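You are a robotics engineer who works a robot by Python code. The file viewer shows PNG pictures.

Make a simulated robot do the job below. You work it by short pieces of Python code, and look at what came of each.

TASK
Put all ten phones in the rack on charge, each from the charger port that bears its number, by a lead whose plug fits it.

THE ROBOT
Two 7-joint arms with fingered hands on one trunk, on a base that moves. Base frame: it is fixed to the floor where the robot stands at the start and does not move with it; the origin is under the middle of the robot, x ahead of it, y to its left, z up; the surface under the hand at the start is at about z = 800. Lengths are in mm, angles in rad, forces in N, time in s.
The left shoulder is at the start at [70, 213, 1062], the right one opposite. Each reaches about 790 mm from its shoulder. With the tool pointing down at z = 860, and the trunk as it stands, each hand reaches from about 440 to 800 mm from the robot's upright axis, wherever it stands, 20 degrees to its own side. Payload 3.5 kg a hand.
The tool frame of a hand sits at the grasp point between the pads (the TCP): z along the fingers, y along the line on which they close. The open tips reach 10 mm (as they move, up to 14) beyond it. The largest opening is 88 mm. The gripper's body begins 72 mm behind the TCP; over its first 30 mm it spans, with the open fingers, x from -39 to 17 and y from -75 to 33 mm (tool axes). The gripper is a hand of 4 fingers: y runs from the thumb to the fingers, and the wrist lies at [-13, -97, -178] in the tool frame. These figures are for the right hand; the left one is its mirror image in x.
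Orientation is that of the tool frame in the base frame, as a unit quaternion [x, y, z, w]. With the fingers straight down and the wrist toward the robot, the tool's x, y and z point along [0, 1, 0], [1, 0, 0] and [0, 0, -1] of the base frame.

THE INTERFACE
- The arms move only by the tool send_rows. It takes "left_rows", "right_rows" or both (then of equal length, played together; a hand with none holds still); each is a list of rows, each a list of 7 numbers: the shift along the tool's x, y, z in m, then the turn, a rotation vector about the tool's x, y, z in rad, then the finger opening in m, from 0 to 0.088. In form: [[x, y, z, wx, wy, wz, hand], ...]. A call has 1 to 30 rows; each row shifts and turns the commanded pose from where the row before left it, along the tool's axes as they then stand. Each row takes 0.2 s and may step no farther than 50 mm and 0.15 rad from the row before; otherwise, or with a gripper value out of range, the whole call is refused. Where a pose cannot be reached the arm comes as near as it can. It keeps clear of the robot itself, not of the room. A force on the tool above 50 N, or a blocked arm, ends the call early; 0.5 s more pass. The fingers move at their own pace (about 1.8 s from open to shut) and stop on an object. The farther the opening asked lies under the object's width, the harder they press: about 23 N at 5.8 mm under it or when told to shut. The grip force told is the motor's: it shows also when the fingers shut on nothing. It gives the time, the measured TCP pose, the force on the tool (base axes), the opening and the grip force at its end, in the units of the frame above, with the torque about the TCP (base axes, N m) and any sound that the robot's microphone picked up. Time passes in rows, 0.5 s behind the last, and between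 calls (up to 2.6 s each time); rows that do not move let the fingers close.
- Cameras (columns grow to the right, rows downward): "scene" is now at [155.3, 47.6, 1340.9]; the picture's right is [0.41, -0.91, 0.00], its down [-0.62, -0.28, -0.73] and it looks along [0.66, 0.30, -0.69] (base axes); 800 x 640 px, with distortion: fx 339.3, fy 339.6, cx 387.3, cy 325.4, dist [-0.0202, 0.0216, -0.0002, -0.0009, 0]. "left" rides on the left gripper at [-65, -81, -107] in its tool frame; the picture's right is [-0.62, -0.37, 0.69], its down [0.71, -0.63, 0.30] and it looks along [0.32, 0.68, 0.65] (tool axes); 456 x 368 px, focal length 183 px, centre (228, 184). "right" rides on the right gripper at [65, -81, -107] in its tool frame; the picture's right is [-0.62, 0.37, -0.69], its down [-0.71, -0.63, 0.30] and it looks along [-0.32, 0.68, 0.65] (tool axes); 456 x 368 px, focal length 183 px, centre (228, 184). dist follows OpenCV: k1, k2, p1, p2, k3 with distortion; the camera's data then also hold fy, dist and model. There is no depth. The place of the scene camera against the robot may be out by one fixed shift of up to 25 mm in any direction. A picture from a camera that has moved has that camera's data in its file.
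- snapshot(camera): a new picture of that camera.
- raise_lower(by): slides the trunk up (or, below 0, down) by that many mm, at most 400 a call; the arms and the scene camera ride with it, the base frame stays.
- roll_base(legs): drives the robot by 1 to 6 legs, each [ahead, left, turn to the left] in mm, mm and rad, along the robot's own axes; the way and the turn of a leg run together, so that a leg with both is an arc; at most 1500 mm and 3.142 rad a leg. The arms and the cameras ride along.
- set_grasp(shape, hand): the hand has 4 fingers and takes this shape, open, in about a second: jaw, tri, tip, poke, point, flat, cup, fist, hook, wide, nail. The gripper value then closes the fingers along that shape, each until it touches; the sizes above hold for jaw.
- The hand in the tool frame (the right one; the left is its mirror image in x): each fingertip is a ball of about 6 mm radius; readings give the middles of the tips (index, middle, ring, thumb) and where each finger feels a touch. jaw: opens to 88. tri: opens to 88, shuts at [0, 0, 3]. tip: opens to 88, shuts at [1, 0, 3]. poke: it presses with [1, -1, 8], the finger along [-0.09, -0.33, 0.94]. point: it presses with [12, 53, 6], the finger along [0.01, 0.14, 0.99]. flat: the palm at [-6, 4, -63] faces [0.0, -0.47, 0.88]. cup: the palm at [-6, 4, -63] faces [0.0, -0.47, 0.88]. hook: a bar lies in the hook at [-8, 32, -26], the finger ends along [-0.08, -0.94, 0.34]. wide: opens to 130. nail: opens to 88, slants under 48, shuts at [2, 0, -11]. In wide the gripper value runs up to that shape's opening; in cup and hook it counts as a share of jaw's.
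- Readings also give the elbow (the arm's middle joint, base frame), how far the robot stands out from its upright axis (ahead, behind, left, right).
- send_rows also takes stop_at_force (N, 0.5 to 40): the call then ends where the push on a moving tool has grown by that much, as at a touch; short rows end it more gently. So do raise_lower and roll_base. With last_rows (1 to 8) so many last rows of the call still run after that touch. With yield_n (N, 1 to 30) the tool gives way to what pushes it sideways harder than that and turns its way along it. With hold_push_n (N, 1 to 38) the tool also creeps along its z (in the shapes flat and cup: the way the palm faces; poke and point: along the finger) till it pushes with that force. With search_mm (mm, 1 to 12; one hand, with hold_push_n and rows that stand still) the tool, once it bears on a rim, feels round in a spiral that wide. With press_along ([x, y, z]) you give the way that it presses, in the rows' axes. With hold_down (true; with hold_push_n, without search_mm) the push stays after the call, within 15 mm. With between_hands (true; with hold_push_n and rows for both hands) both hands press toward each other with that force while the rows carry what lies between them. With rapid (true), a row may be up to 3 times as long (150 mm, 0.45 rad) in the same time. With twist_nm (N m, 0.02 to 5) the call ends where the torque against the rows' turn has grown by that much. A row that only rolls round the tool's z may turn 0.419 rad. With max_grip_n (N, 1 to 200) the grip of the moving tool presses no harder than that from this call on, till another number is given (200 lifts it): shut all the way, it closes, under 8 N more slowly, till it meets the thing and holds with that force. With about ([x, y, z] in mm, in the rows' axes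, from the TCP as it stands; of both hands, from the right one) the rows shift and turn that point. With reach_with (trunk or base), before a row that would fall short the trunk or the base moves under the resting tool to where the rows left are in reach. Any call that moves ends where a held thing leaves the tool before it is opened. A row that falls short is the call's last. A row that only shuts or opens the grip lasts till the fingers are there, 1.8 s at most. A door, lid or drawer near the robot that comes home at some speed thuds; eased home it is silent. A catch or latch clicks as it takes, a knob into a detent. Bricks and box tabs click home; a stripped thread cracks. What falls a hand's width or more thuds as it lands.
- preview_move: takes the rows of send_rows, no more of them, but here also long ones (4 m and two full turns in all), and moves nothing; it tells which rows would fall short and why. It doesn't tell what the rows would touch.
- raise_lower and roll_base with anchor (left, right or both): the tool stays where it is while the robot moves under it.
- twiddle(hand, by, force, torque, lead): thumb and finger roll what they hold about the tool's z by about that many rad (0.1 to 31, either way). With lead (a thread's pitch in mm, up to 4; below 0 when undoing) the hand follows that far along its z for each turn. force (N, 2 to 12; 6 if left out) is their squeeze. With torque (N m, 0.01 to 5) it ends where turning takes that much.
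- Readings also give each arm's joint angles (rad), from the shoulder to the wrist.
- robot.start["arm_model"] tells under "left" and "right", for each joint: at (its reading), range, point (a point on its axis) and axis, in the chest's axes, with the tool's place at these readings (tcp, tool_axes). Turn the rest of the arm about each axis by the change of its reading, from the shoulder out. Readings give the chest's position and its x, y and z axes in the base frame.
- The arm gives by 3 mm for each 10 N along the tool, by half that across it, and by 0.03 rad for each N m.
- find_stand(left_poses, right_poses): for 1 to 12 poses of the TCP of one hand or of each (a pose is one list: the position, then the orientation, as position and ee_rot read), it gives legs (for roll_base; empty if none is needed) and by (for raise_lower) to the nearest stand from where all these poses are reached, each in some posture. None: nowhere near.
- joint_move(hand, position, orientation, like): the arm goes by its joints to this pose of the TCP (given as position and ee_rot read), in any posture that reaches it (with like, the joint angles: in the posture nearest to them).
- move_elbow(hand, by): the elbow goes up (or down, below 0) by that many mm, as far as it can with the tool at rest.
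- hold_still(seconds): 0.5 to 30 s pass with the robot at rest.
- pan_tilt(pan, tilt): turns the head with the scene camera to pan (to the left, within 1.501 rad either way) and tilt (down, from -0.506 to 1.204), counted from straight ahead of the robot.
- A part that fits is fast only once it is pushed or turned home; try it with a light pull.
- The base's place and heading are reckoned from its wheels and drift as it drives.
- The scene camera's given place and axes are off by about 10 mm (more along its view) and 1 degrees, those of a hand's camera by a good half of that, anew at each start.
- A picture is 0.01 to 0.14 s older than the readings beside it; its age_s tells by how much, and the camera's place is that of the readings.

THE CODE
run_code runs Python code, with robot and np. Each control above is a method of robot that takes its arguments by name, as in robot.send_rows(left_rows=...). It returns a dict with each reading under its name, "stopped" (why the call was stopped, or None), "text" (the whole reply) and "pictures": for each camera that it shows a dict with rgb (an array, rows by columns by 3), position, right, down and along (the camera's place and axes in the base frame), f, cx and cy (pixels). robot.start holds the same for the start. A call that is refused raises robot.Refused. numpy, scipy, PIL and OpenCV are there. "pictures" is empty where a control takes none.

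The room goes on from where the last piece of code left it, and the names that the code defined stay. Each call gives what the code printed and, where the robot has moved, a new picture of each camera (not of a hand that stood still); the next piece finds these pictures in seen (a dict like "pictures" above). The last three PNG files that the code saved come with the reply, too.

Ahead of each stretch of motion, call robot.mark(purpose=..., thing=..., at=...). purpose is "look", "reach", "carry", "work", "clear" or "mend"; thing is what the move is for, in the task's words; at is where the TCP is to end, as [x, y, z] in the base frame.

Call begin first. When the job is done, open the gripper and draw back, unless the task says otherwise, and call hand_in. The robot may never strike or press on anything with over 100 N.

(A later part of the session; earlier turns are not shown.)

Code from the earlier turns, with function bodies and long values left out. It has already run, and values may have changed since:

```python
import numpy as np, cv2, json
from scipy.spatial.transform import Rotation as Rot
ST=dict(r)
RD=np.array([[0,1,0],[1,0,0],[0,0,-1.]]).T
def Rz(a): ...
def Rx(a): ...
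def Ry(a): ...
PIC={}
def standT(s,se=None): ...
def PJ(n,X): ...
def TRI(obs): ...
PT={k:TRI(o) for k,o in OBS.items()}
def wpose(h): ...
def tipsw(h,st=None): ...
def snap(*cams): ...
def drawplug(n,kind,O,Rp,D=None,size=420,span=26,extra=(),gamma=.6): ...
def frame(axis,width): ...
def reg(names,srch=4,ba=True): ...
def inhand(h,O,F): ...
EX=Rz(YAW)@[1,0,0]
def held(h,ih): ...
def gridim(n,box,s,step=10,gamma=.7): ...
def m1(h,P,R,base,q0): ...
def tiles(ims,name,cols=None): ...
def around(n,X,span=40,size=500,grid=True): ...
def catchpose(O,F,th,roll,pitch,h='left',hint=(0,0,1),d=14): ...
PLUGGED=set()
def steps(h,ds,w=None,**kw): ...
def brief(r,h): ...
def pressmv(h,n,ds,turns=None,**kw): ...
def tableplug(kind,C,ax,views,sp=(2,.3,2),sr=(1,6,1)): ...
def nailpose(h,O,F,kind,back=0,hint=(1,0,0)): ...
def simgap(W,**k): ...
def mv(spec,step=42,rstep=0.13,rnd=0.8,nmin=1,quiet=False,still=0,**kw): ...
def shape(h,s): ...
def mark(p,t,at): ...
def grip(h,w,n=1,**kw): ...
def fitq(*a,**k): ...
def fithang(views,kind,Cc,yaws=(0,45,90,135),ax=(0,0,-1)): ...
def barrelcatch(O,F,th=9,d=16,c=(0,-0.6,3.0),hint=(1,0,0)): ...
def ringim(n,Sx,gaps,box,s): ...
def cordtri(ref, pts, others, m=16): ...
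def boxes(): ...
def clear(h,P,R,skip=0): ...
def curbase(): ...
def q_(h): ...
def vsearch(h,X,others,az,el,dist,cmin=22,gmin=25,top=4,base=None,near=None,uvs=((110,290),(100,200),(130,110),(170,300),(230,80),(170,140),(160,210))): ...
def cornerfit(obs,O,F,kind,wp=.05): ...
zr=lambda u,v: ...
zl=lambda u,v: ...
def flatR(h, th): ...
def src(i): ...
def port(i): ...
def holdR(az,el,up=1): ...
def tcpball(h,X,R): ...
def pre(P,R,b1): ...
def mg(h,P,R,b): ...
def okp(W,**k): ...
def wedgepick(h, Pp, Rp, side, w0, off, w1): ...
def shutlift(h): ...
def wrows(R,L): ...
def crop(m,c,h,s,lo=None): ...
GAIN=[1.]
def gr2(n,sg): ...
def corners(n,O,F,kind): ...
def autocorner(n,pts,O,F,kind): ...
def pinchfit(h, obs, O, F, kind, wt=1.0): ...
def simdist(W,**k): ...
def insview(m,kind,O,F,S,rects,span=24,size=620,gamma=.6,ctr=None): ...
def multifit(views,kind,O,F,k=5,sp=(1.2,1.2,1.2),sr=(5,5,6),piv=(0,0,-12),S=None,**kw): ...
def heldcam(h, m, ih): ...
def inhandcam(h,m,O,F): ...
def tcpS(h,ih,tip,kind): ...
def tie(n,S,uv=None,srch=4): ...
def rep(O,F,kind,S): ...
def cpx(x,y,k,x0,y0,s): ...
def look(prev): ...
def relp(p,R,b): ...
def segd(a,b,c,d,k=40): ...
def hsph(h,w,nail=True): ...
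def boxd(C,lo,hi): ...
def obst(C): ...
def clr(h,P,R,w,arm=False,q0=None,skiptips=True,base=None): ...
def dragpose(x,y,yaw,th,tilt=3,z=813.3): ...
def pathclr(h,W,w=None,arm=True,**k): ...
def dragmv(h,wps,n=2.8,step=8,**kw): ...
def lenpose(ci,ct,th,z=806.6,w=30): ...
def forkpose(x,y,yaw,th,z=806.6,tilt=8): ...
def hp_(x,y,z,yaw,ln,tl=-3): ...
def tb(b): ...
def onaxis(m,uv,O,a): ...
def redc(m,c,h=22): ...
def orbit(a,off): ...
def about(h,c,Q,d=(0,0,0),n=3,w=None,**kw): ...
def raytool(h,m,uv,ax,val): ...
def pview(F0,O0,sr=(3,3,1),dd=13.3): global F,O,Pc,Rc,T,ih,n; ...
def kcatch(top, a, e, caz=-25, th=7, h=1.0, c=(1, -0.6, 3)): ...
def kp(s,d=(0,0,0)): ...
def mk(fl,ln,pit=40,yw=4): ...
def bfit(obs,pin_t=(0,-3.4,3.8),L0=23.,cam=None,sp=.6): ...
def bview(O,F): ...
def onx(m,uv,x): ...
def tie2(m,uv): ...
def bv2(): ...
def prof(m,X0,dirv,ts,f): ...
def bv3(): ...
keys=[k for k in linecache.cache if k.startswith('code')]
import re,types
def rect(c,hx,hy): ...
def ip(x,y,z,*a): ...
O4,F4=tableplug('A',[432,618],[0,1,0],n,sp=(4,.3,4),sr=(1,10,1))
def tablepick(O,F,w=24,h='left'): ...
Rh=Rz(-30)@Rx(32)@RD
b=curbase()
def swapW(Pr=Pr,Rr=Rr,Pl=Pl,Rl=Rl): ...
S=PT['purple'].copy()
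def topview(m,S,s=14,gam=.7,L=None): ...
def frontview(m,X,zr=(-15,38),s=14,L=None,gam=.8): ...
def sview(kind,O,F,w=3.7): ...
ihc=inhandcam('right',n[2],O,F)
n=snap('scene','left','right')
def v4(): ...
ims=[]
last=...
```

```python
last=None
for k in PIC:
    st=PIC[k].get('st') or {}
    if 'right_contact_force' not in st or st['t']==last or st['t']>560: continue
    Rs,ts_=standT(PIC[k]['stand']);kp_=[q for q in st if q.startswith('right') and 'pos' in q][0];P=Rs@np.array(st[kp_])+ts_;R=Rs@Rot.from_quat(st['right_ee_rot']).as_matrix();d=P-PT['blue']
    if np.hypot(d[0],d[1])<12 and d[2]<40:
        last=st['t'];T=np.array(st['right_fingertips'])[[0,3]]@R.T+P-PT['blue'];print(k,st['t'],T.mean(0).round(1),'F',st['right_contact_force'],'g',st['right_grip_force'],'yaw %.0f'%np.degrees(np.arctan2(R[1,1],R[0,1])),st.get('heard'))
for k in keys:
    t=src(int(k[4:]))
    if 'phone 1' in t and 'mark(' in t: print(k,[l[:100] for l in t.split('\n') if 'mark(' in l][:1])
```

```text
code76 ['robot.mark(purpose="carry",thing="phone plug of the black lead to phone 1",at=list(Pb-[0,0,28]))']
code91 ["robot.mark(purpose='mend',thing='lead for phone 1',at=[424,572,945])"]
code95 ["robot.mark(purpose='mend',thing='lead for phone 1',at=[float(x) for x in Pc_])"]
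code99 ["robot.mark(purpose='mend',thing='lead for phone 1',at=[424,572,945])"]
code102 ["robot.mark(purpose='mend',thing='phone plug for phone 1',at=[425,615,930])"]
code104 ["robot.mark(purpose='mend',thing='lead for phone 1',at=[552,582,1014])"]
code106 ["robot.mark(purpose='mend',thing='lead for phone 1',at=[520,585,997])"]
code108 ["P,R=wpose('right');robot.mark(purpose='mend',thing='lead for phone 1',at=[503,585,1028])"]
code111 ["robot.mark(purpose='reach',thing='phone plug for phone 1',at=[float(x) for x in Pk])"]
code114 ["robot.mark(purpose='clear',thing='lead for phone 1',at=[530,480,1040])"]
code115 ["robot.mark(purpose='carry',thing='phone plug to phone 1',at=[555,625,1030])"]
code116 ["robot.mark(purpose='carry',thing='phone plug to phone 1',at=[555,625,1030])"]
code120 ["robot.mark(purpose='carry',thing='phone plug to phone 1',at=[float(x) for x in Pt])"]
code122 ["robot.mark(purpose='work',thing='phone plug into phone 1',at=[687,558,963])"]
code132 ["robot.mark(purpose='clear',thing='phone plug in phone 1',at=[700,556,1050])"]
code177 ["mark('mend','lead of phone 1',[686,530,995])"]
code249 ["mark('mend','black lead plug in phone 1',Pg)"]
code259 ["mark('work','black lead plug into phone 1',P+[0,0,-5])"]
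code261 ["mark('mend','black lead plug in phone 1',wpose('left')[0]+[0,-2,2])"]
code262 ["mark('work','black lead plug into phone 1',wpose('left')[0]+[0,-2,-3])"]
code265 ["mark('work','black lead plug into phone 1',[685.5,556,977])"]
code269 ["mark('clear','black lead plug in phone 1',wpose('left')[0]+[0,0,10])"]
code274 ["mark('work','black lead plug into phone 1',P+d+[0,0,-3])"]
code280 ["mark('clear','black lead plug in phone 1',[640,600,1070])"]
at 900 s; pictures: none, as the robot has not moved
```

```python
mark('work','phone plug into phone 4',wpose('right')[0]-[0,0,4])
r=pressmv('right',9,[[.3,0,0]]+[[0,0,0]]*2,max_grip_n=22);print(ST['right_fingertips'])
t_=np.array(ST['right_fingertips'])
if abs(t_[0,0]-t_[3,0])<4:
    r=pressmv('right',16,[[.1,-.1,0]]*3+[[0,0,0]]*4);print(ST['right_fingertips'])
n=snap('scene','left','right');reg(n);v4()
```

```text
right [689.4 437.5 970.4] F [-0.8, 0.2, 8.0] w 1.7 g 21.7 t 901.1  ['right_mean force: [-1.0, 0.51, 8.25]', 'right_touch: [[1.2, 2.8, 2.1], -, -, [0.9, -3.9, 2.2]]']
   moved [ 0.11 -0.26 -0.81]
[[0.9, 4.8, 3.4], [-7.1, -1.6, -49.2], [-20.9, -3.2, -55.0], [0.3, -7.6, 2.5]]
right [689.5 437.1 967.4] F [-1.2, -0.6, 15.9] w 1.8 g 21.7 t 902.7  ['right_mean force: [-1.58, -0.15, 14.61]', 'right_touch: [[0.4, 3.0, 3.2], -, -, [1.1, -4.3, 1.8]]', 'heard: snap']
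   moved [ 0.1 -0.4 -3. ]
[[0.9, 4.8, 3.4], [-7.1, -1.6, -49.2], [-20.9, -3.2, -55.0], [0.6, -7.5, 3.0]]
snap ['S245', 'L306', 'R316']
{'S245': (19, array([-0.1, -0. , -0.1, -0. , -0.6,  0.2])), 'L306': (6, array([ 0.1, -0.3, -0.3,  0.5,  0.5,  0.2])), 'R316': (3, array([-0.1,  0.1, -0. , -0. , -0.1, -0.1]))}
at 903 s; pictures: scene, right, a.png
```

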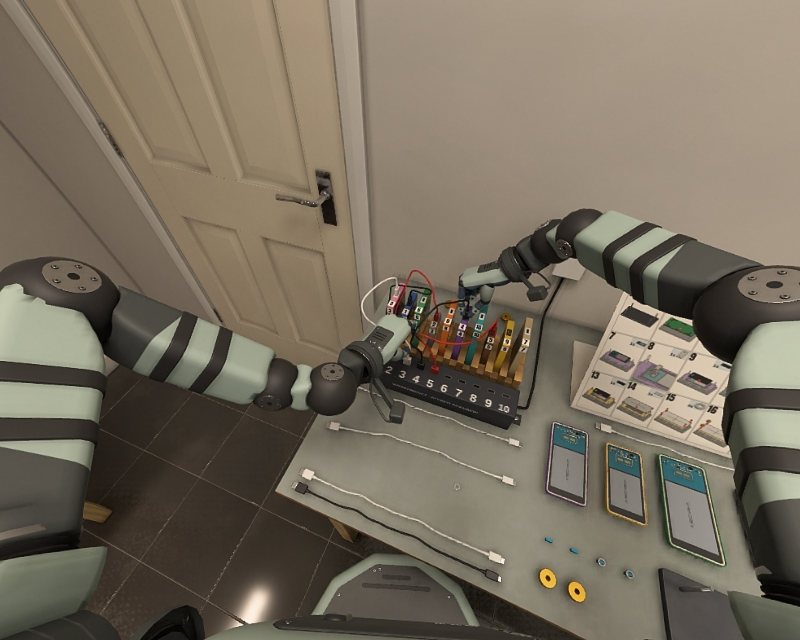

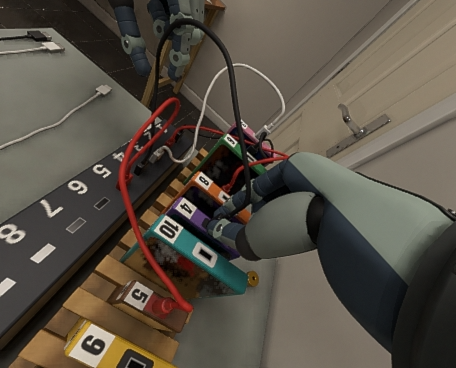

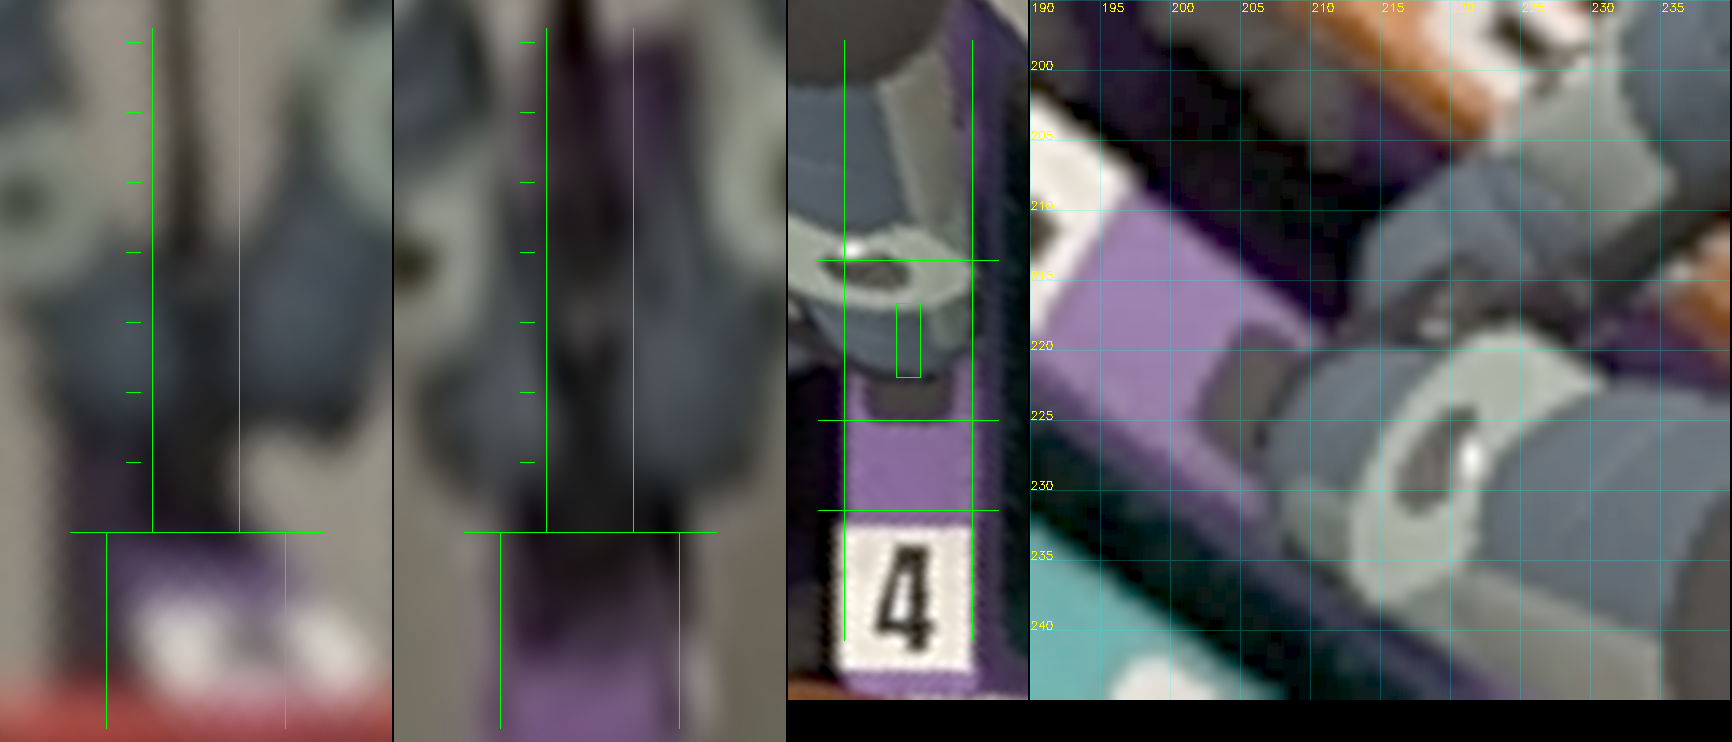

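```python
r=steps('right',[[0,.1,5],[0,.1,3.8],[0,0,2.4],[0,0,0],[0,0,0],[0,0,0]])
n=snap('scene','left','right');reg(n);v4()
for x in(303,328,358):
    print(x,[m1('left',np.array([x,618,z]),RD,b,q_('left')) for z in(797,830,900)],[mg('left',[x,618,z],RD,b) for z in(797,830,900)])
for p,R in(([365,595,895],Rx(10)@RD),([375,520,1020],Rz(-20)@Rx(24)@RD),([400,490,1120],Rh),([440,500,1180],Rh)): print(p,m1('left',np.array(p,float),R,b,q_('left')),mg('left',p,R,b))
```

```text
right [689.7 435.1 969.2] F [-0.1, 1.1, 1.1] w 1.9 g 21.5 t 904.0  ['right_mean force: [-0.64, 1.25, 0.58]', 'right_touch: [[1.0, 3.4, 3.3], -, -, [0.3, -4.8, 1.8]]']
   moved [ 0.42 -2.65  2.28]
snap ['S246', 'L307', 'R317']
{'S246': (19, array([-0.1, -0. , -0.1, -0.1, -0.7,  0.2])), 'L307': (6, array([ 0. , -0.3,  0.7,  1. ,  0. ,  0.6])), 'R317': (3, array([ 0.2, -0.1,  0.2,  0.1,  0.3,  0. ]))}
303 [0.16, 0.05, -33.0] [0.16, 0.06, -1]
328 [0.21, 0.1, -21.0] [0.21, 0.1, -1]
358 [0.27, 0.16, -4.0] [0.27, 0.16, -1]
[365, 595, 895] -3.0 -1
[375, 520, 1020] -24.0 -1
[400, 490, 1120] -8.0 -1
[440, 500, 1180] 0.16 0.16
at 904 s; pictures: scene, a.png
```

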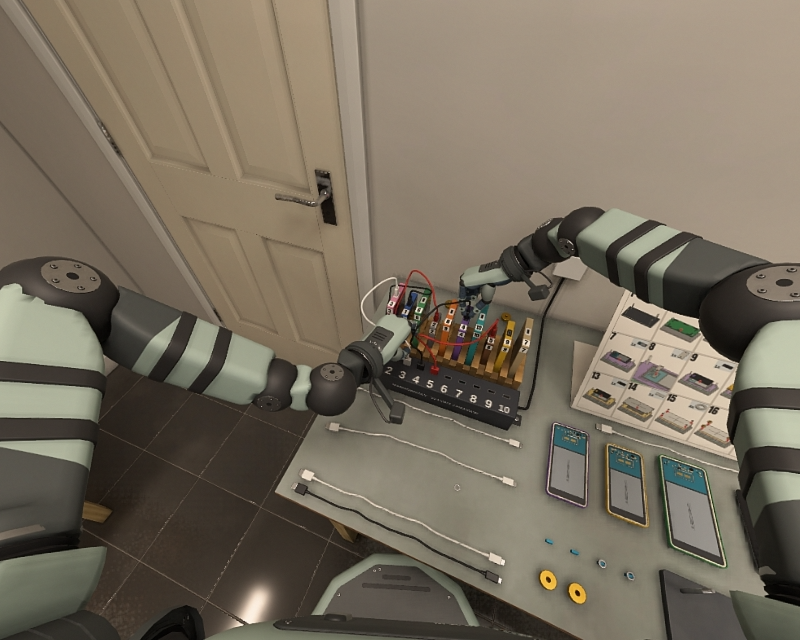

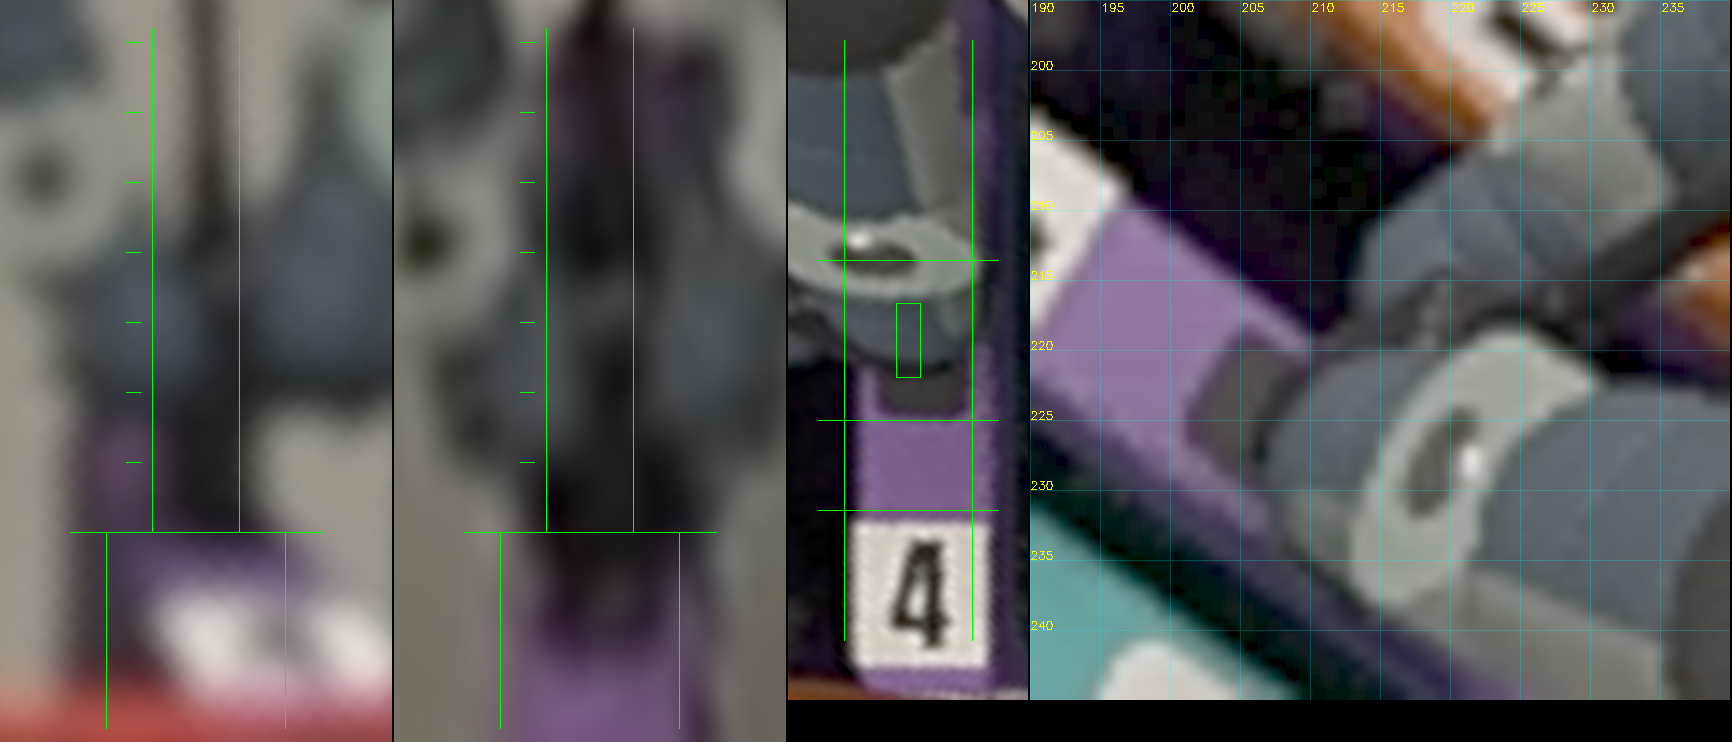

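```python
r=steps('right',[[.3,1.5,2.2],[0,0,0],[0,0,0],[0,0,0]])
PLUGGED.add('purple')
mark('clear','phone plug in phone 4',[640,330,1070])
r=steps('right',[[0,0,-.8],[0,0,0],[0,0,0]],w=15)
P,R=wpose('right');P2,R2=wpose('left')
Pp,Rp=nailpose('left',O4,F4,'A')
W={'right':[(P-22*R[:,2],R,16,12),(P-55*R[:,2]+[4,-4,0],R,20,20),(np.array([690,370,1065.]),Rz(70)@RD,22),(np.array([625,322,1062.]),Rz(35)@RD,24)],
   'left':[(P2+[-45,10,-3],R2,30),(np.array([455,585,935.]),Ry(-10)@Rp,55),(Pp+[-3,-2,62],Rp,70)]}
simgap(W,step=30)
if okp(W,step=30):
    mark('reach','white lead for phone 10',Pp)
    r=mv(W,step=30);shape('left','nail')
    mv({'left':[(Pp+[-3,0,24],Rp,30,5)]},step=14,still=1)
    n=snap('scene','left','right');reg(n)
    O4,F4=tableplug('A',O4-9.9*F4[:,2],F4[:,2],[n[1]]);print(tipsw('left')[[0,3]])
    tiles([drawplug(n[1],'A',O4,F4,size=350,span=36),around(n[2],np.array([650,450,970.]),130,700,False)],'a.png')
```

```text
right [690.  437.3 970.6] F [-0.3, 0.0, -2.5] w 1.5 g 22.4 t 904.9  ['right_mean force: [-0.2, -0.04, -2.0]', 'right_touch: [[0.3, 2.9, 3.1], -, -, [-0.7, -3.2, 2.0]]']
   moved [0.64 1.76 1.6 ]
right [689.5 437.8 970.2] F [-0.7, 1.2, 0.4] w 16.3 g 0.1 t 906.5  ['right_mean force: [0.14, -0.25, -0.14]']
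   moved [-0.5  0.5 -0.4]
gaps [107, 128, 150, 171, 193, 218, 245, 265, 265, 266, 269, 275, 279]
right [ 624.9  320.9 1062.3] F [0.1, 0.3, 0.2] w 21.4 g 0.0 t 909.6  []
   err [-0.1 -1.6  0.4] [-0.5  0.3  0.2] q [2.2, 0.9, 1.1, 2.1, 1.0, 0.1, -0.7]
left [428.2 619.1 862.3] F [0.4, 0.2, -1.2] w 68.9 g 0.2 t 909.6  []
   err [0.7 0.4 1.3] [ 0.2 -0.1 -0.1] q [1.8, 0.5, 0.7, 2.2, 0.6, 0.9, -0.3]
left [427.7 621.  823. ] F [0.5, -0.8, 0.2] w 32.1 g 6.7 t 913.1  []
   err [-0.2  0.4 -1.1] [ 0.2 -0.1 -0.1] q [1.7, 0.5, 0.7, 2.2, 0.4, 0.9, -0.5]
snap ['S247', 'L308', 'R318']
{'S247': (19, array([-0.1, -0. , -0. , -0.1, -0.8,  0.3])), 'L308': (3, array([ 0.5, -0.6, -0.4,  0.8,  0.4,  0.3])), 'R318': (12, array([ 0.3, -0.3, -0.2,  0.9, -0.1,  0. ]))}
fit A score 71.7 shift [-0.59  0.02  0.2 ] turn [-0.05 -0.63  0.01]
A centre [430.4  619.64 803.88] axis [-0.2   0.98  0.  ]
[[448.67 624.85 832.66]
 [406.39 615.96 833.38]]
at 913 s; pictures: scene, right, left, a.png
```

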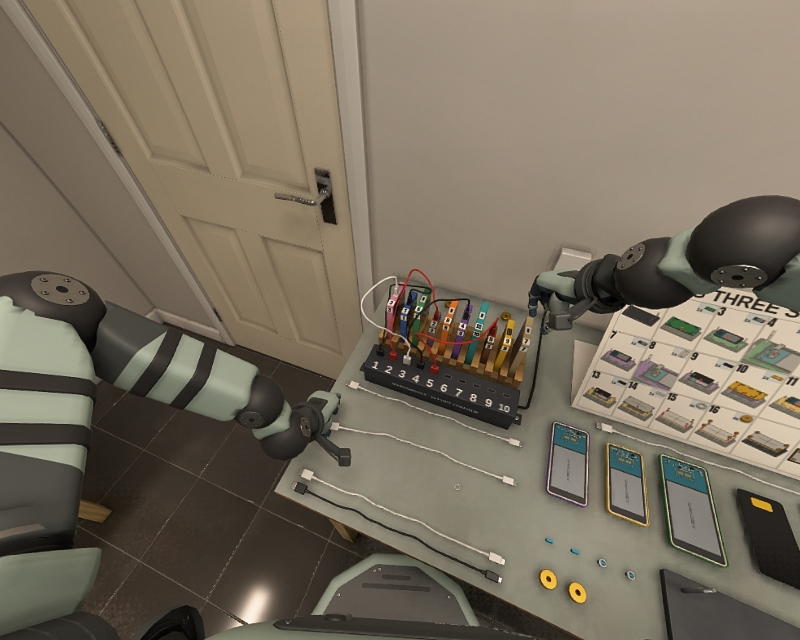

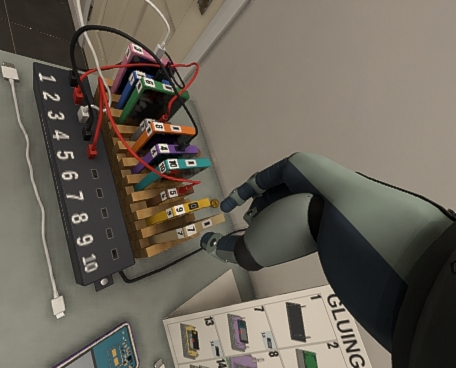

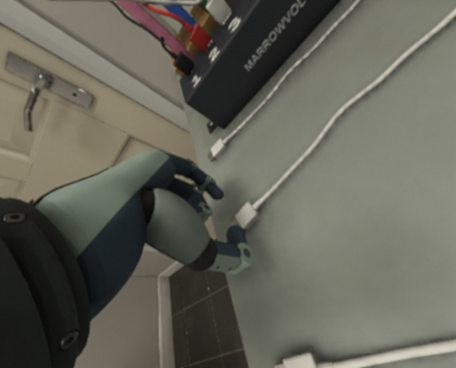

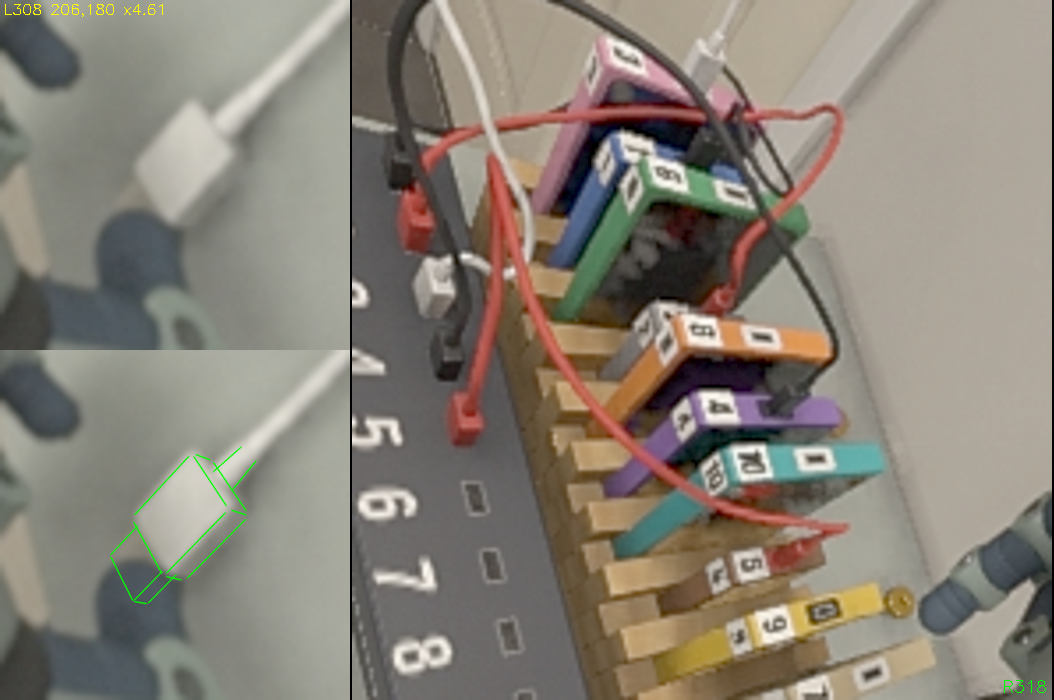

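```python
ok=tablepick(O4,F4)
def liftW(x0,xh=482,yh=495):
    return [(np.array([x0+6,595,895.]),Rz(2)@Rx(10)@RD,0),(np.array([(x0+xh)/2,515,1015.]),Rz(-20)@Rx(24)@RD,0),(np.array([xh,yh,1100.]),Rh,0,30),(np.array([xh,yh,1165.]),Rh,0,9),(np.array([xh,yh,1205.]),Rh,0,16)]
F=frame([0,0,-1],Rz(-28)@[1,0,0]);O=np.array([453,447,864.])
Pk,Rk=catchpose(O,F,14,0,0,'right',Rz(62)@[1,0,0],13);Pq=Pk+Rk@[-44,0,-30]
W={'left':liftW(431),'right':[(np.array([560,335,1005.]),Rz(44)@Rx(8)@RD,24)]}
if ok and ST['left_width']>9 and okp(W,step=36):
    mark('carry','white lead for phone 10',W['left'][-1][0]);mv(W,step=36)
    mark('reach','phone plug for phone 10',Pk)
    mv({'right':[(np.array([515,392,935.]),Rz(56)@Rx(8)@RD@Ry(8),24),(Pq,Rk,24,22)]},step=24,still=4)
    n=snap('scene','left','right');reg(n)
    tiles([around(m,O+[0,0,10],50,600) for m in n],'a.png')
```

```text
left [431.  620.8 794.4] F [0.3, 1.4, 3.4] w 25.3 g 0.1 t 915.4  ['left_mean force: [0.04, 0.09, 1.24]', 'left_touch: [[-4.9, 15.3, -4.7], -, -, [1.2, -16.8, -4.7]]']
[[449.0, 622.8, 805.7], [412.3, 616.0, 804.8]]
left [431.3 620.9 794.3] F [0.4, -0.1, 2.7] w 13.5 g 5.0 t 916.9  ['left_mean force: [1.1, 0.36, 2.83]', 'left_touch: [[-3.3, 7.7, -8.0], -, -, [-1.8, -8.9, -12.5]]']
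left [429.9 622.1 819.2] F [1.2, 0.4, -0.3] w 12.1 g 4.8 t 918.0  ['left_touch: [[-1.7, 7.2, -10.0], -, -, [-1.6, -8.3, -9.7]]']
   moved [-1.39  1.21 24.9 ]
[[-3.3, 10.0, -9.1], [6.5, -1.8, -47.7], [20.2, -4.9, -53.9], [-1.8, -13.9, -12.1]]
left [ 482.7  495.  1204.1] F [0.0, -0.7, -0.8] w 11.1 g 5.1 t 923.4  ['left_touch: [[-2.7, 6.8, -9.9], -, -, [-3.2, -9.1, -11.6]]']
   err [ 0.8 -0.  -1. ] [ 0.1 -0.1 -0.1] q [2.6, 0.3, 1.4, 2.1, 1.2, -0.0, -0.7]
right [ 559.8  335.2 1005. ] F [-0.1, -0.4, 0.2] w 21.4 g 0.1 t 923.4  []
   err [-0.5  0.5  0.1] [ 0.1  0.  -0.2] q [2.1, 1.1, 1.0, 2.3, 0.8, 0.2, -0.8]
right [498.8 423.4 898.7] F [-0.4, -0.5, -0.5] w 21.4 g 0.0 t 926.0  ['right_mean force: [-0.14, -0.06, -0.33]']
   err [1.6 0.5 0.6] [-0.   0.1 -0.2] q [1.7, 0.8, 1.0, 2.1, 0.4, 0.3, -1.1]
snap ['S248', 'L309', 'R319']
{'S248': (9, array([-0.1,  0. ,  0. , -0.1, -0.8,  0.1])), 'L309': (4, array([ 0.1, -0.3, -0.1,  0.4,  0.3, -0.6])), 'R319': (7, array([ 0.3,  0.1, -0.4, -0.3,  0.6, -0.3]))}
at 927 s; pictures: scene, right, left, a.png
```

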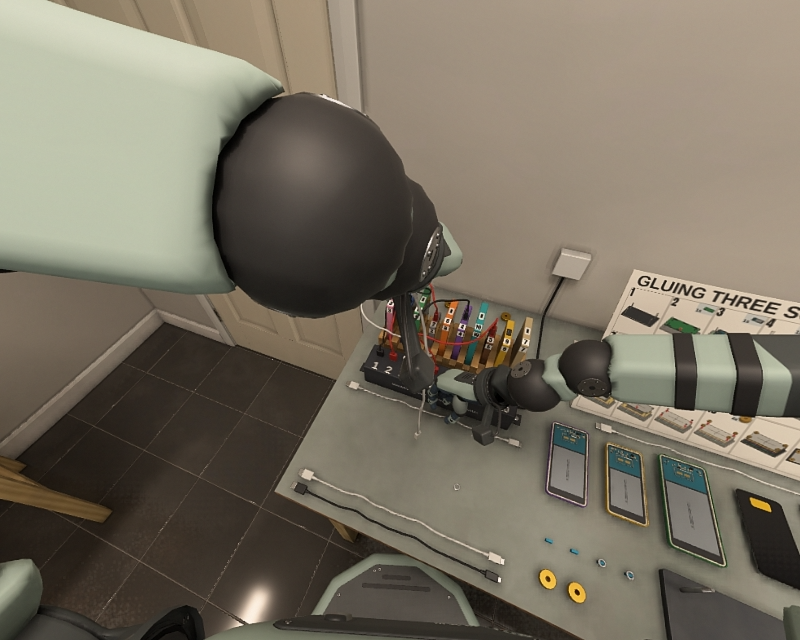

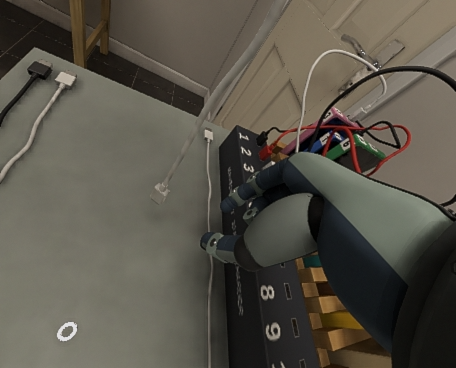

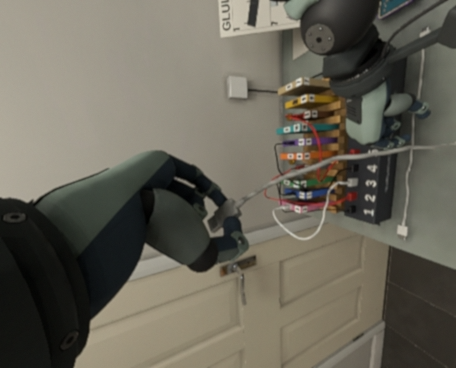

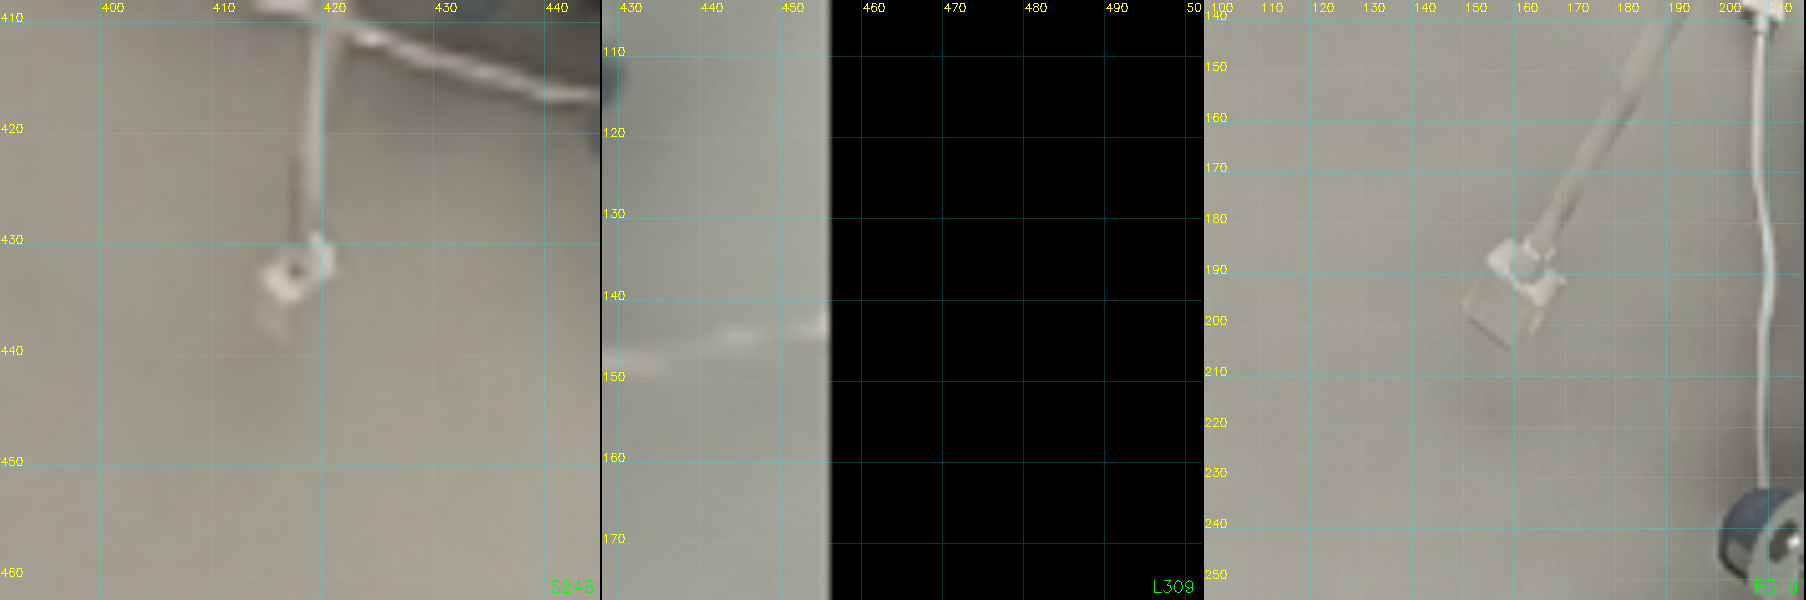

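```python
n=snap('scene','right');reg(n)
Cc=TRI({n[0]:(417.7,432),n[1]:(162.3,189.3)});print(Cc,[PJ(m,Cc).round(1) for m in n])
GAIN[0]=3;O,F=fithang(n,'C',Cc-[0,0,9.8],yaws=(-40,-25,-10))
tiles([drawplug(m,'C',O,F,size=400,span=22,gamma=1.2) for m in n]+[crop(n[1],(160,194),20,20)],'a.png')
```

```text
snap ['S249', 'R320']
{'S249': (9, array([-0.1,  0. ,  0. , -0. , -0.8,  0. ])), 'R320': (7, array([ 0.3,  0.1, -0.4, -0.3,  0.6, -0.2]))}
[454.68 450.4  880.59] [array([417.7, 432.4]), array([163.2, 189. ])]
score 57 [454.9 450.9 862.1] axis [ 0.03  0.04 -1.  ] normal yaw 46
score 56 [455.  450.8 861.3] axis [ 0.09  0.06 -0.99] normal yaw 64
score 56 [455.1 450.8 861.6] axis [ 0.06  0.07 -1.  ] normal yaw 73
at 927 s; pictures: a.png
```

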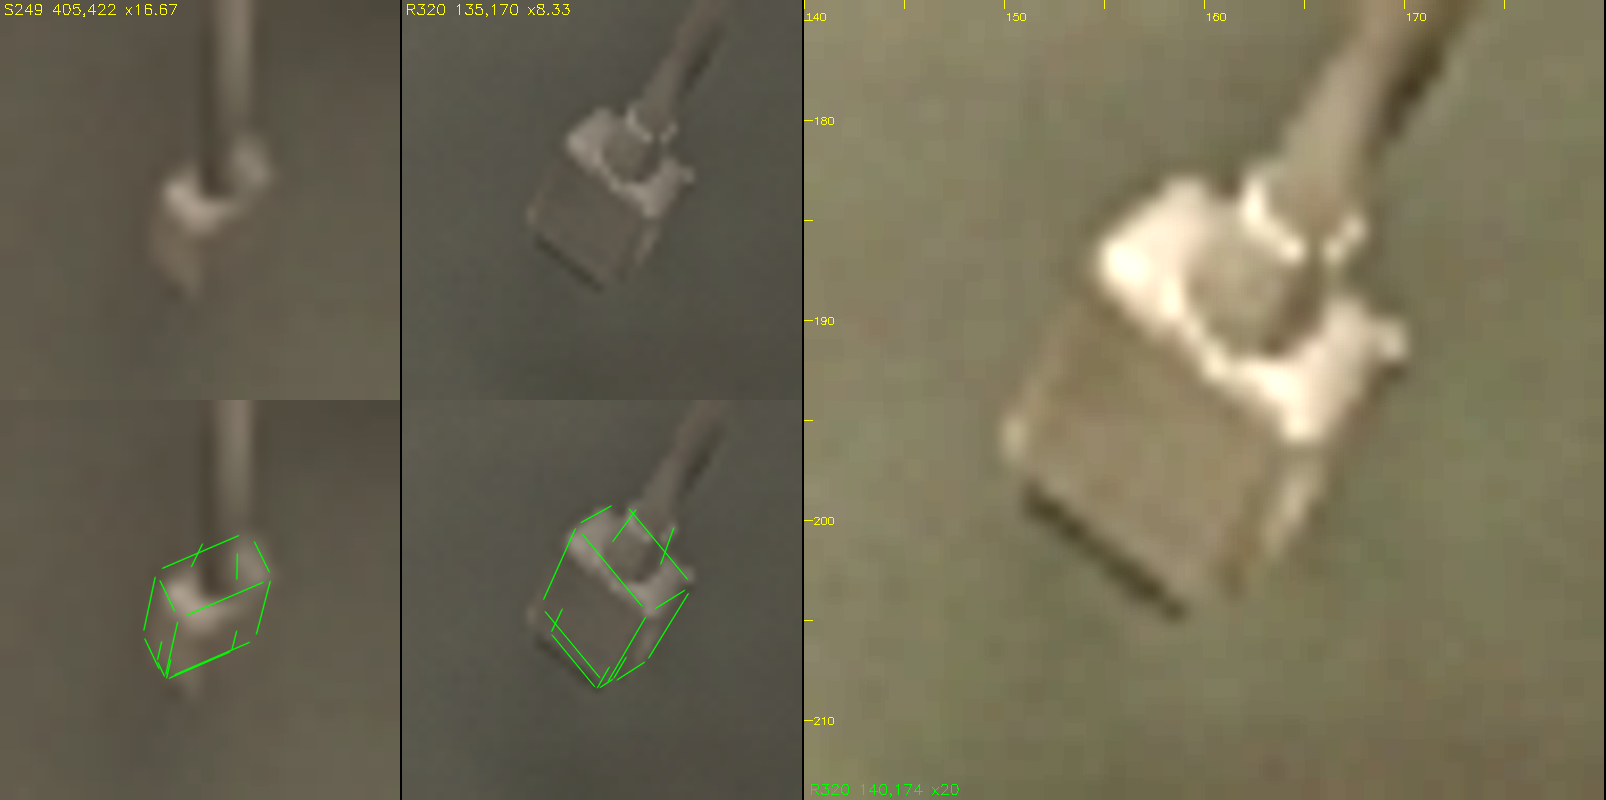

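```python
F0=frame([0,0,-1],Rz(-28)@[1,0,0]);O0=Cc+F0[:,2]*19.6
obs=autocorner(n[1],[((154.8,187.4),1),((158.8,182.9),1),((165.05,196),1),((170,191.2),1),((150.1,197.5),0),((159.8,205),0)],O0,F0,'C')+autocorner(n[0],[((414.8,433.4),1),((417,435.7),1),((421.2,432.3),1),((419.7,430),1)],O0,F0,'C')
O,F=cornerfit(obs,O0,F0,'C',wp=.1);print(O,F.T,'normal yaw',np.degrees(np.arctan2(F[1,1],F[0,1])))
tiles([drawplug(m,'C',O,F,size=400,span=22,gamma=1.2) for m in n],'a.png')
```

```text
[(-1, 1, 1), (-1, -1, 1), (1, 1, 1), (1, -1, 1), (-1, 1, 0), (1, 1, 0)]
[(-1, -1, 1), (-1, 1, 1), (1, 1, 1), (1, -1, 1)]
rms 0.23
[454.28 449.57 861.93] [[ 0.86 -0.51  0.01]
 [-0.51 -0.86 -0.02]
 [ 0.02  0.01 -1.  ]] normal yaw -120.67561663934976
at 927 s; pictures: a.png
```

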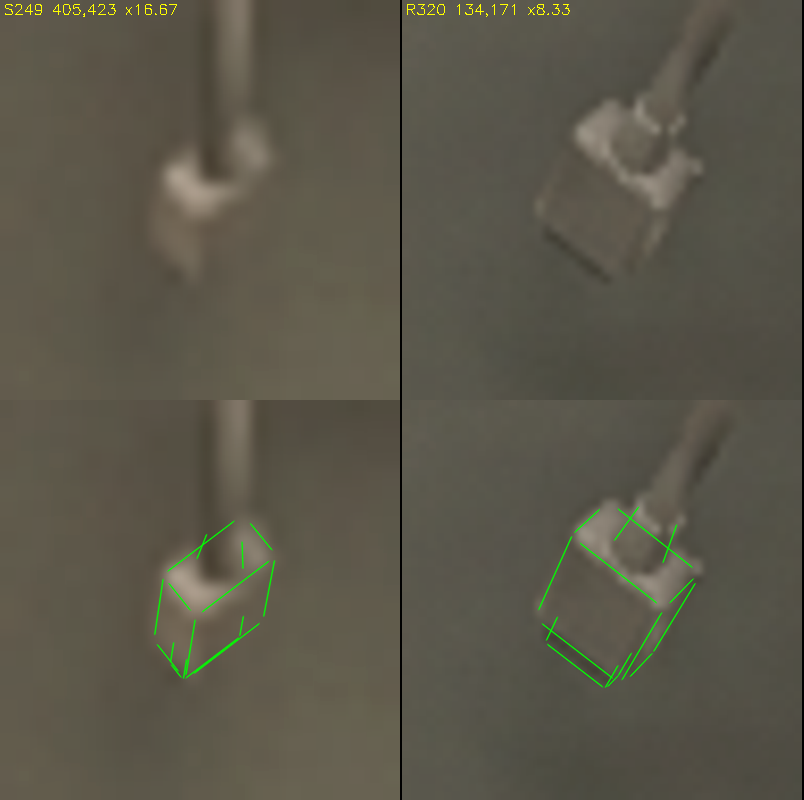

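```python
Pk,Rk=catchpose(O,F,14,0,0,'right',Rz(59)@[1,0,0],12)
mv({'right':[(Pk+Rk@[-18,0,-5],Rk,22),(Pk,Rk,18,7)]},step=16,still=3)
n=snap('scene','right');reg(n)
ih=inhand('right',O,F);print('pinch pt by old fit',ih[0]-12*ih[1][:,2],ST['right_fingertips'],corners(n[1],O,F,'C'))
tiles([drawplug(m,'C',O,F,size=400,span=22,gamma=1.) for m in n]+[crop(n[1],(214,220),20,20)],'a.png')
```

```text
right [454.7 448.8 876.6] F [0.9, 0.5, -0.4] w 16.8 g 0.1 t 928.8  ['right_mean force: [-0.21, 0.06, 0.1]']
   err [-0.  -0.2 -0.5] [ 0.2 -0.   0.4] q [1.6, 0.7, 1.0, 2.2, 0.3, 0.5, -1.1]
snap ['S250', 'R321']
{'S250': (10, array([-0.1, -0. , -0. , -0.1, -0.8,  0.1])), 'R321': (4, array([-0.2, -0.1, -0.3,  0.3, -0.6, -0.5]))}
in hand right [-2.82 -0.18 14.57] axis [-0.24 -0.    0.97] width [-0.97 -0.01 -0.24]
pinch pt by old fit [ 0.09 -0.14  2.93] [[0.8, 15.3, 4.7], [-6.7, -3.3, -39.9], [-21.2, -6.5, -46.4], [-0.1, -16.2, 2.8]] {(1, 1, 1): [229.1, 226.2], (1, 1, 0): [216.8, 233.4], (1, -1, 1): [231.9, 220.0], (1, -1, 0): [219.8, 227.5], (-1, 1, 1): [217.0, 217.0], (-1, 1, 0): [205.8, 225.2], (-1, -1, 1): [220.3, 211.0], (-1, -1, 0): [209.0, 219.5]}
at 929 s; pictures: scene, right, a.png
```

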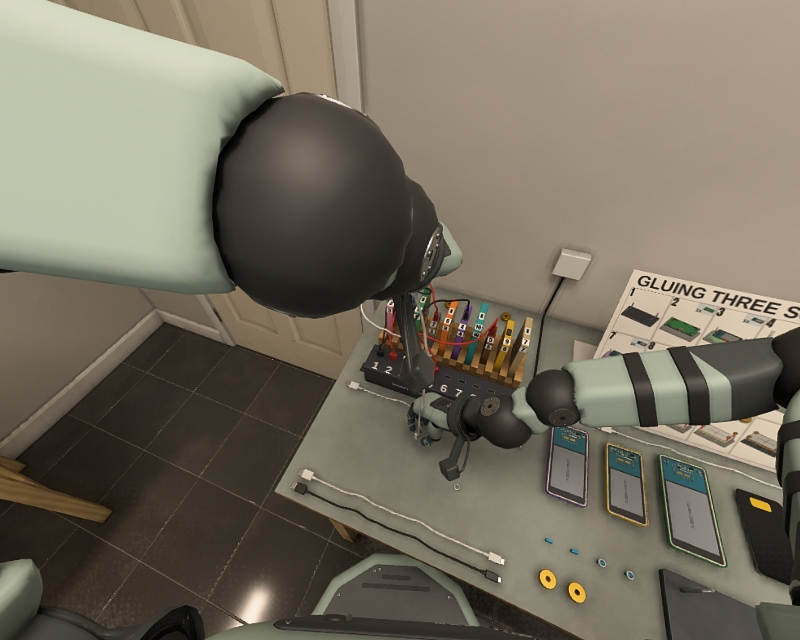

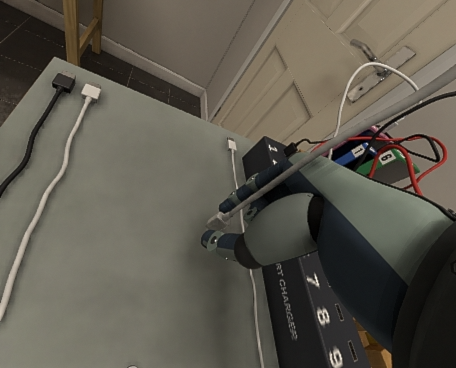

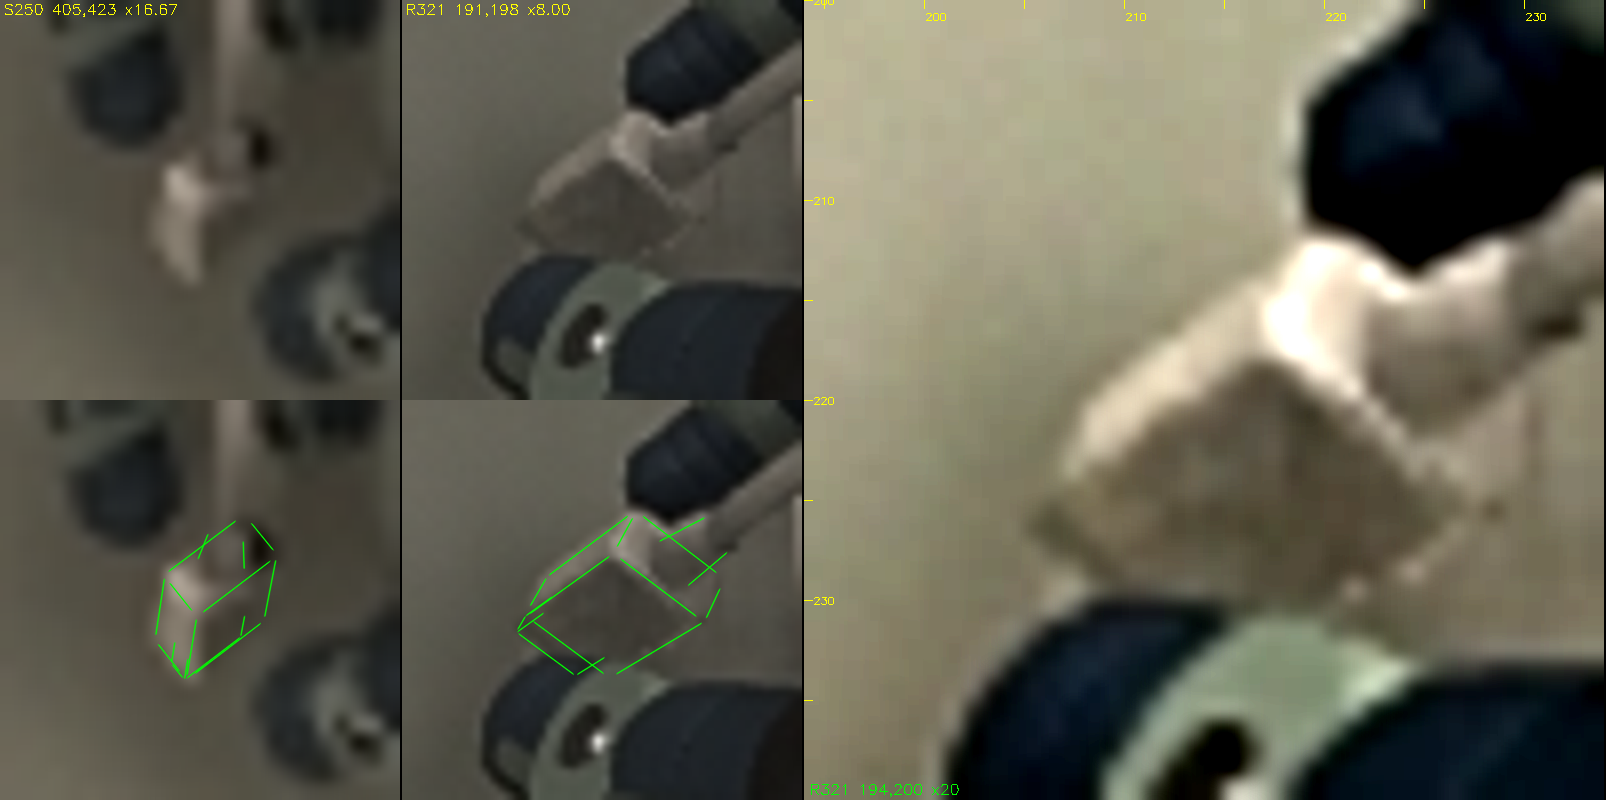

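```python
import inspect
grip('right',0,1,max_grip_n=7)
n=snap('scene','right');reg(n);P,R=wpose('right')
f=ih[1];O0=P+R@(np.array([1.,-.7,3.2])+12*f[:,2]);O0,F0=held('right',ih)
print(corners(n[1],O0,F0,'C'))
tiles([drawplug(m,'C',O0,F0,size=450,span=24,gamma=1.) for m in n]+[crop(n[1],(214,220),20,20)],'a.png')
```

```text
right [454.7 449.1 876.8] F [-0.9, -0.6, -0.2] w 0.3 g 7.0 t 929.9  ['right_mean force: [-0.09, 0.1, 0.22]', 'right_touch: [[0.9, 1.2, 4.3], -, -, [-0.2, -6.0, 3.1]]']
   tips [[0.4, 5.2, 3.8], [-6.6, -3.3, -40.2], [-20.9, -5.9, -48.3], [-0.5, -10.2, 2.8]]
snap ['S251', 'R322']
{'S251': (11, array([-0.1, -0. , -0. , -0. , -0.7,  0.1])), 'R322': (4, array([-0.2, -0.1, -0.4,  0.2, -0.5, -0.5]))}
{(1, 1, 1): [229.0, 226.1], (1, 1, 0): [216.8, 233.4], (1, -1, 1): [231.9, 220.0], (1, -1, 0): [219.7, 227.5], (-1, 1, 1): [216.9, 217.0], (-1, 1, 0): [205.7, 225.1], (-1, -1, 1): [220.2, 211.0], (-1, -1, 0): [209.0, 219.5]}
at 930 s; pictures: scene, right, a.png
```

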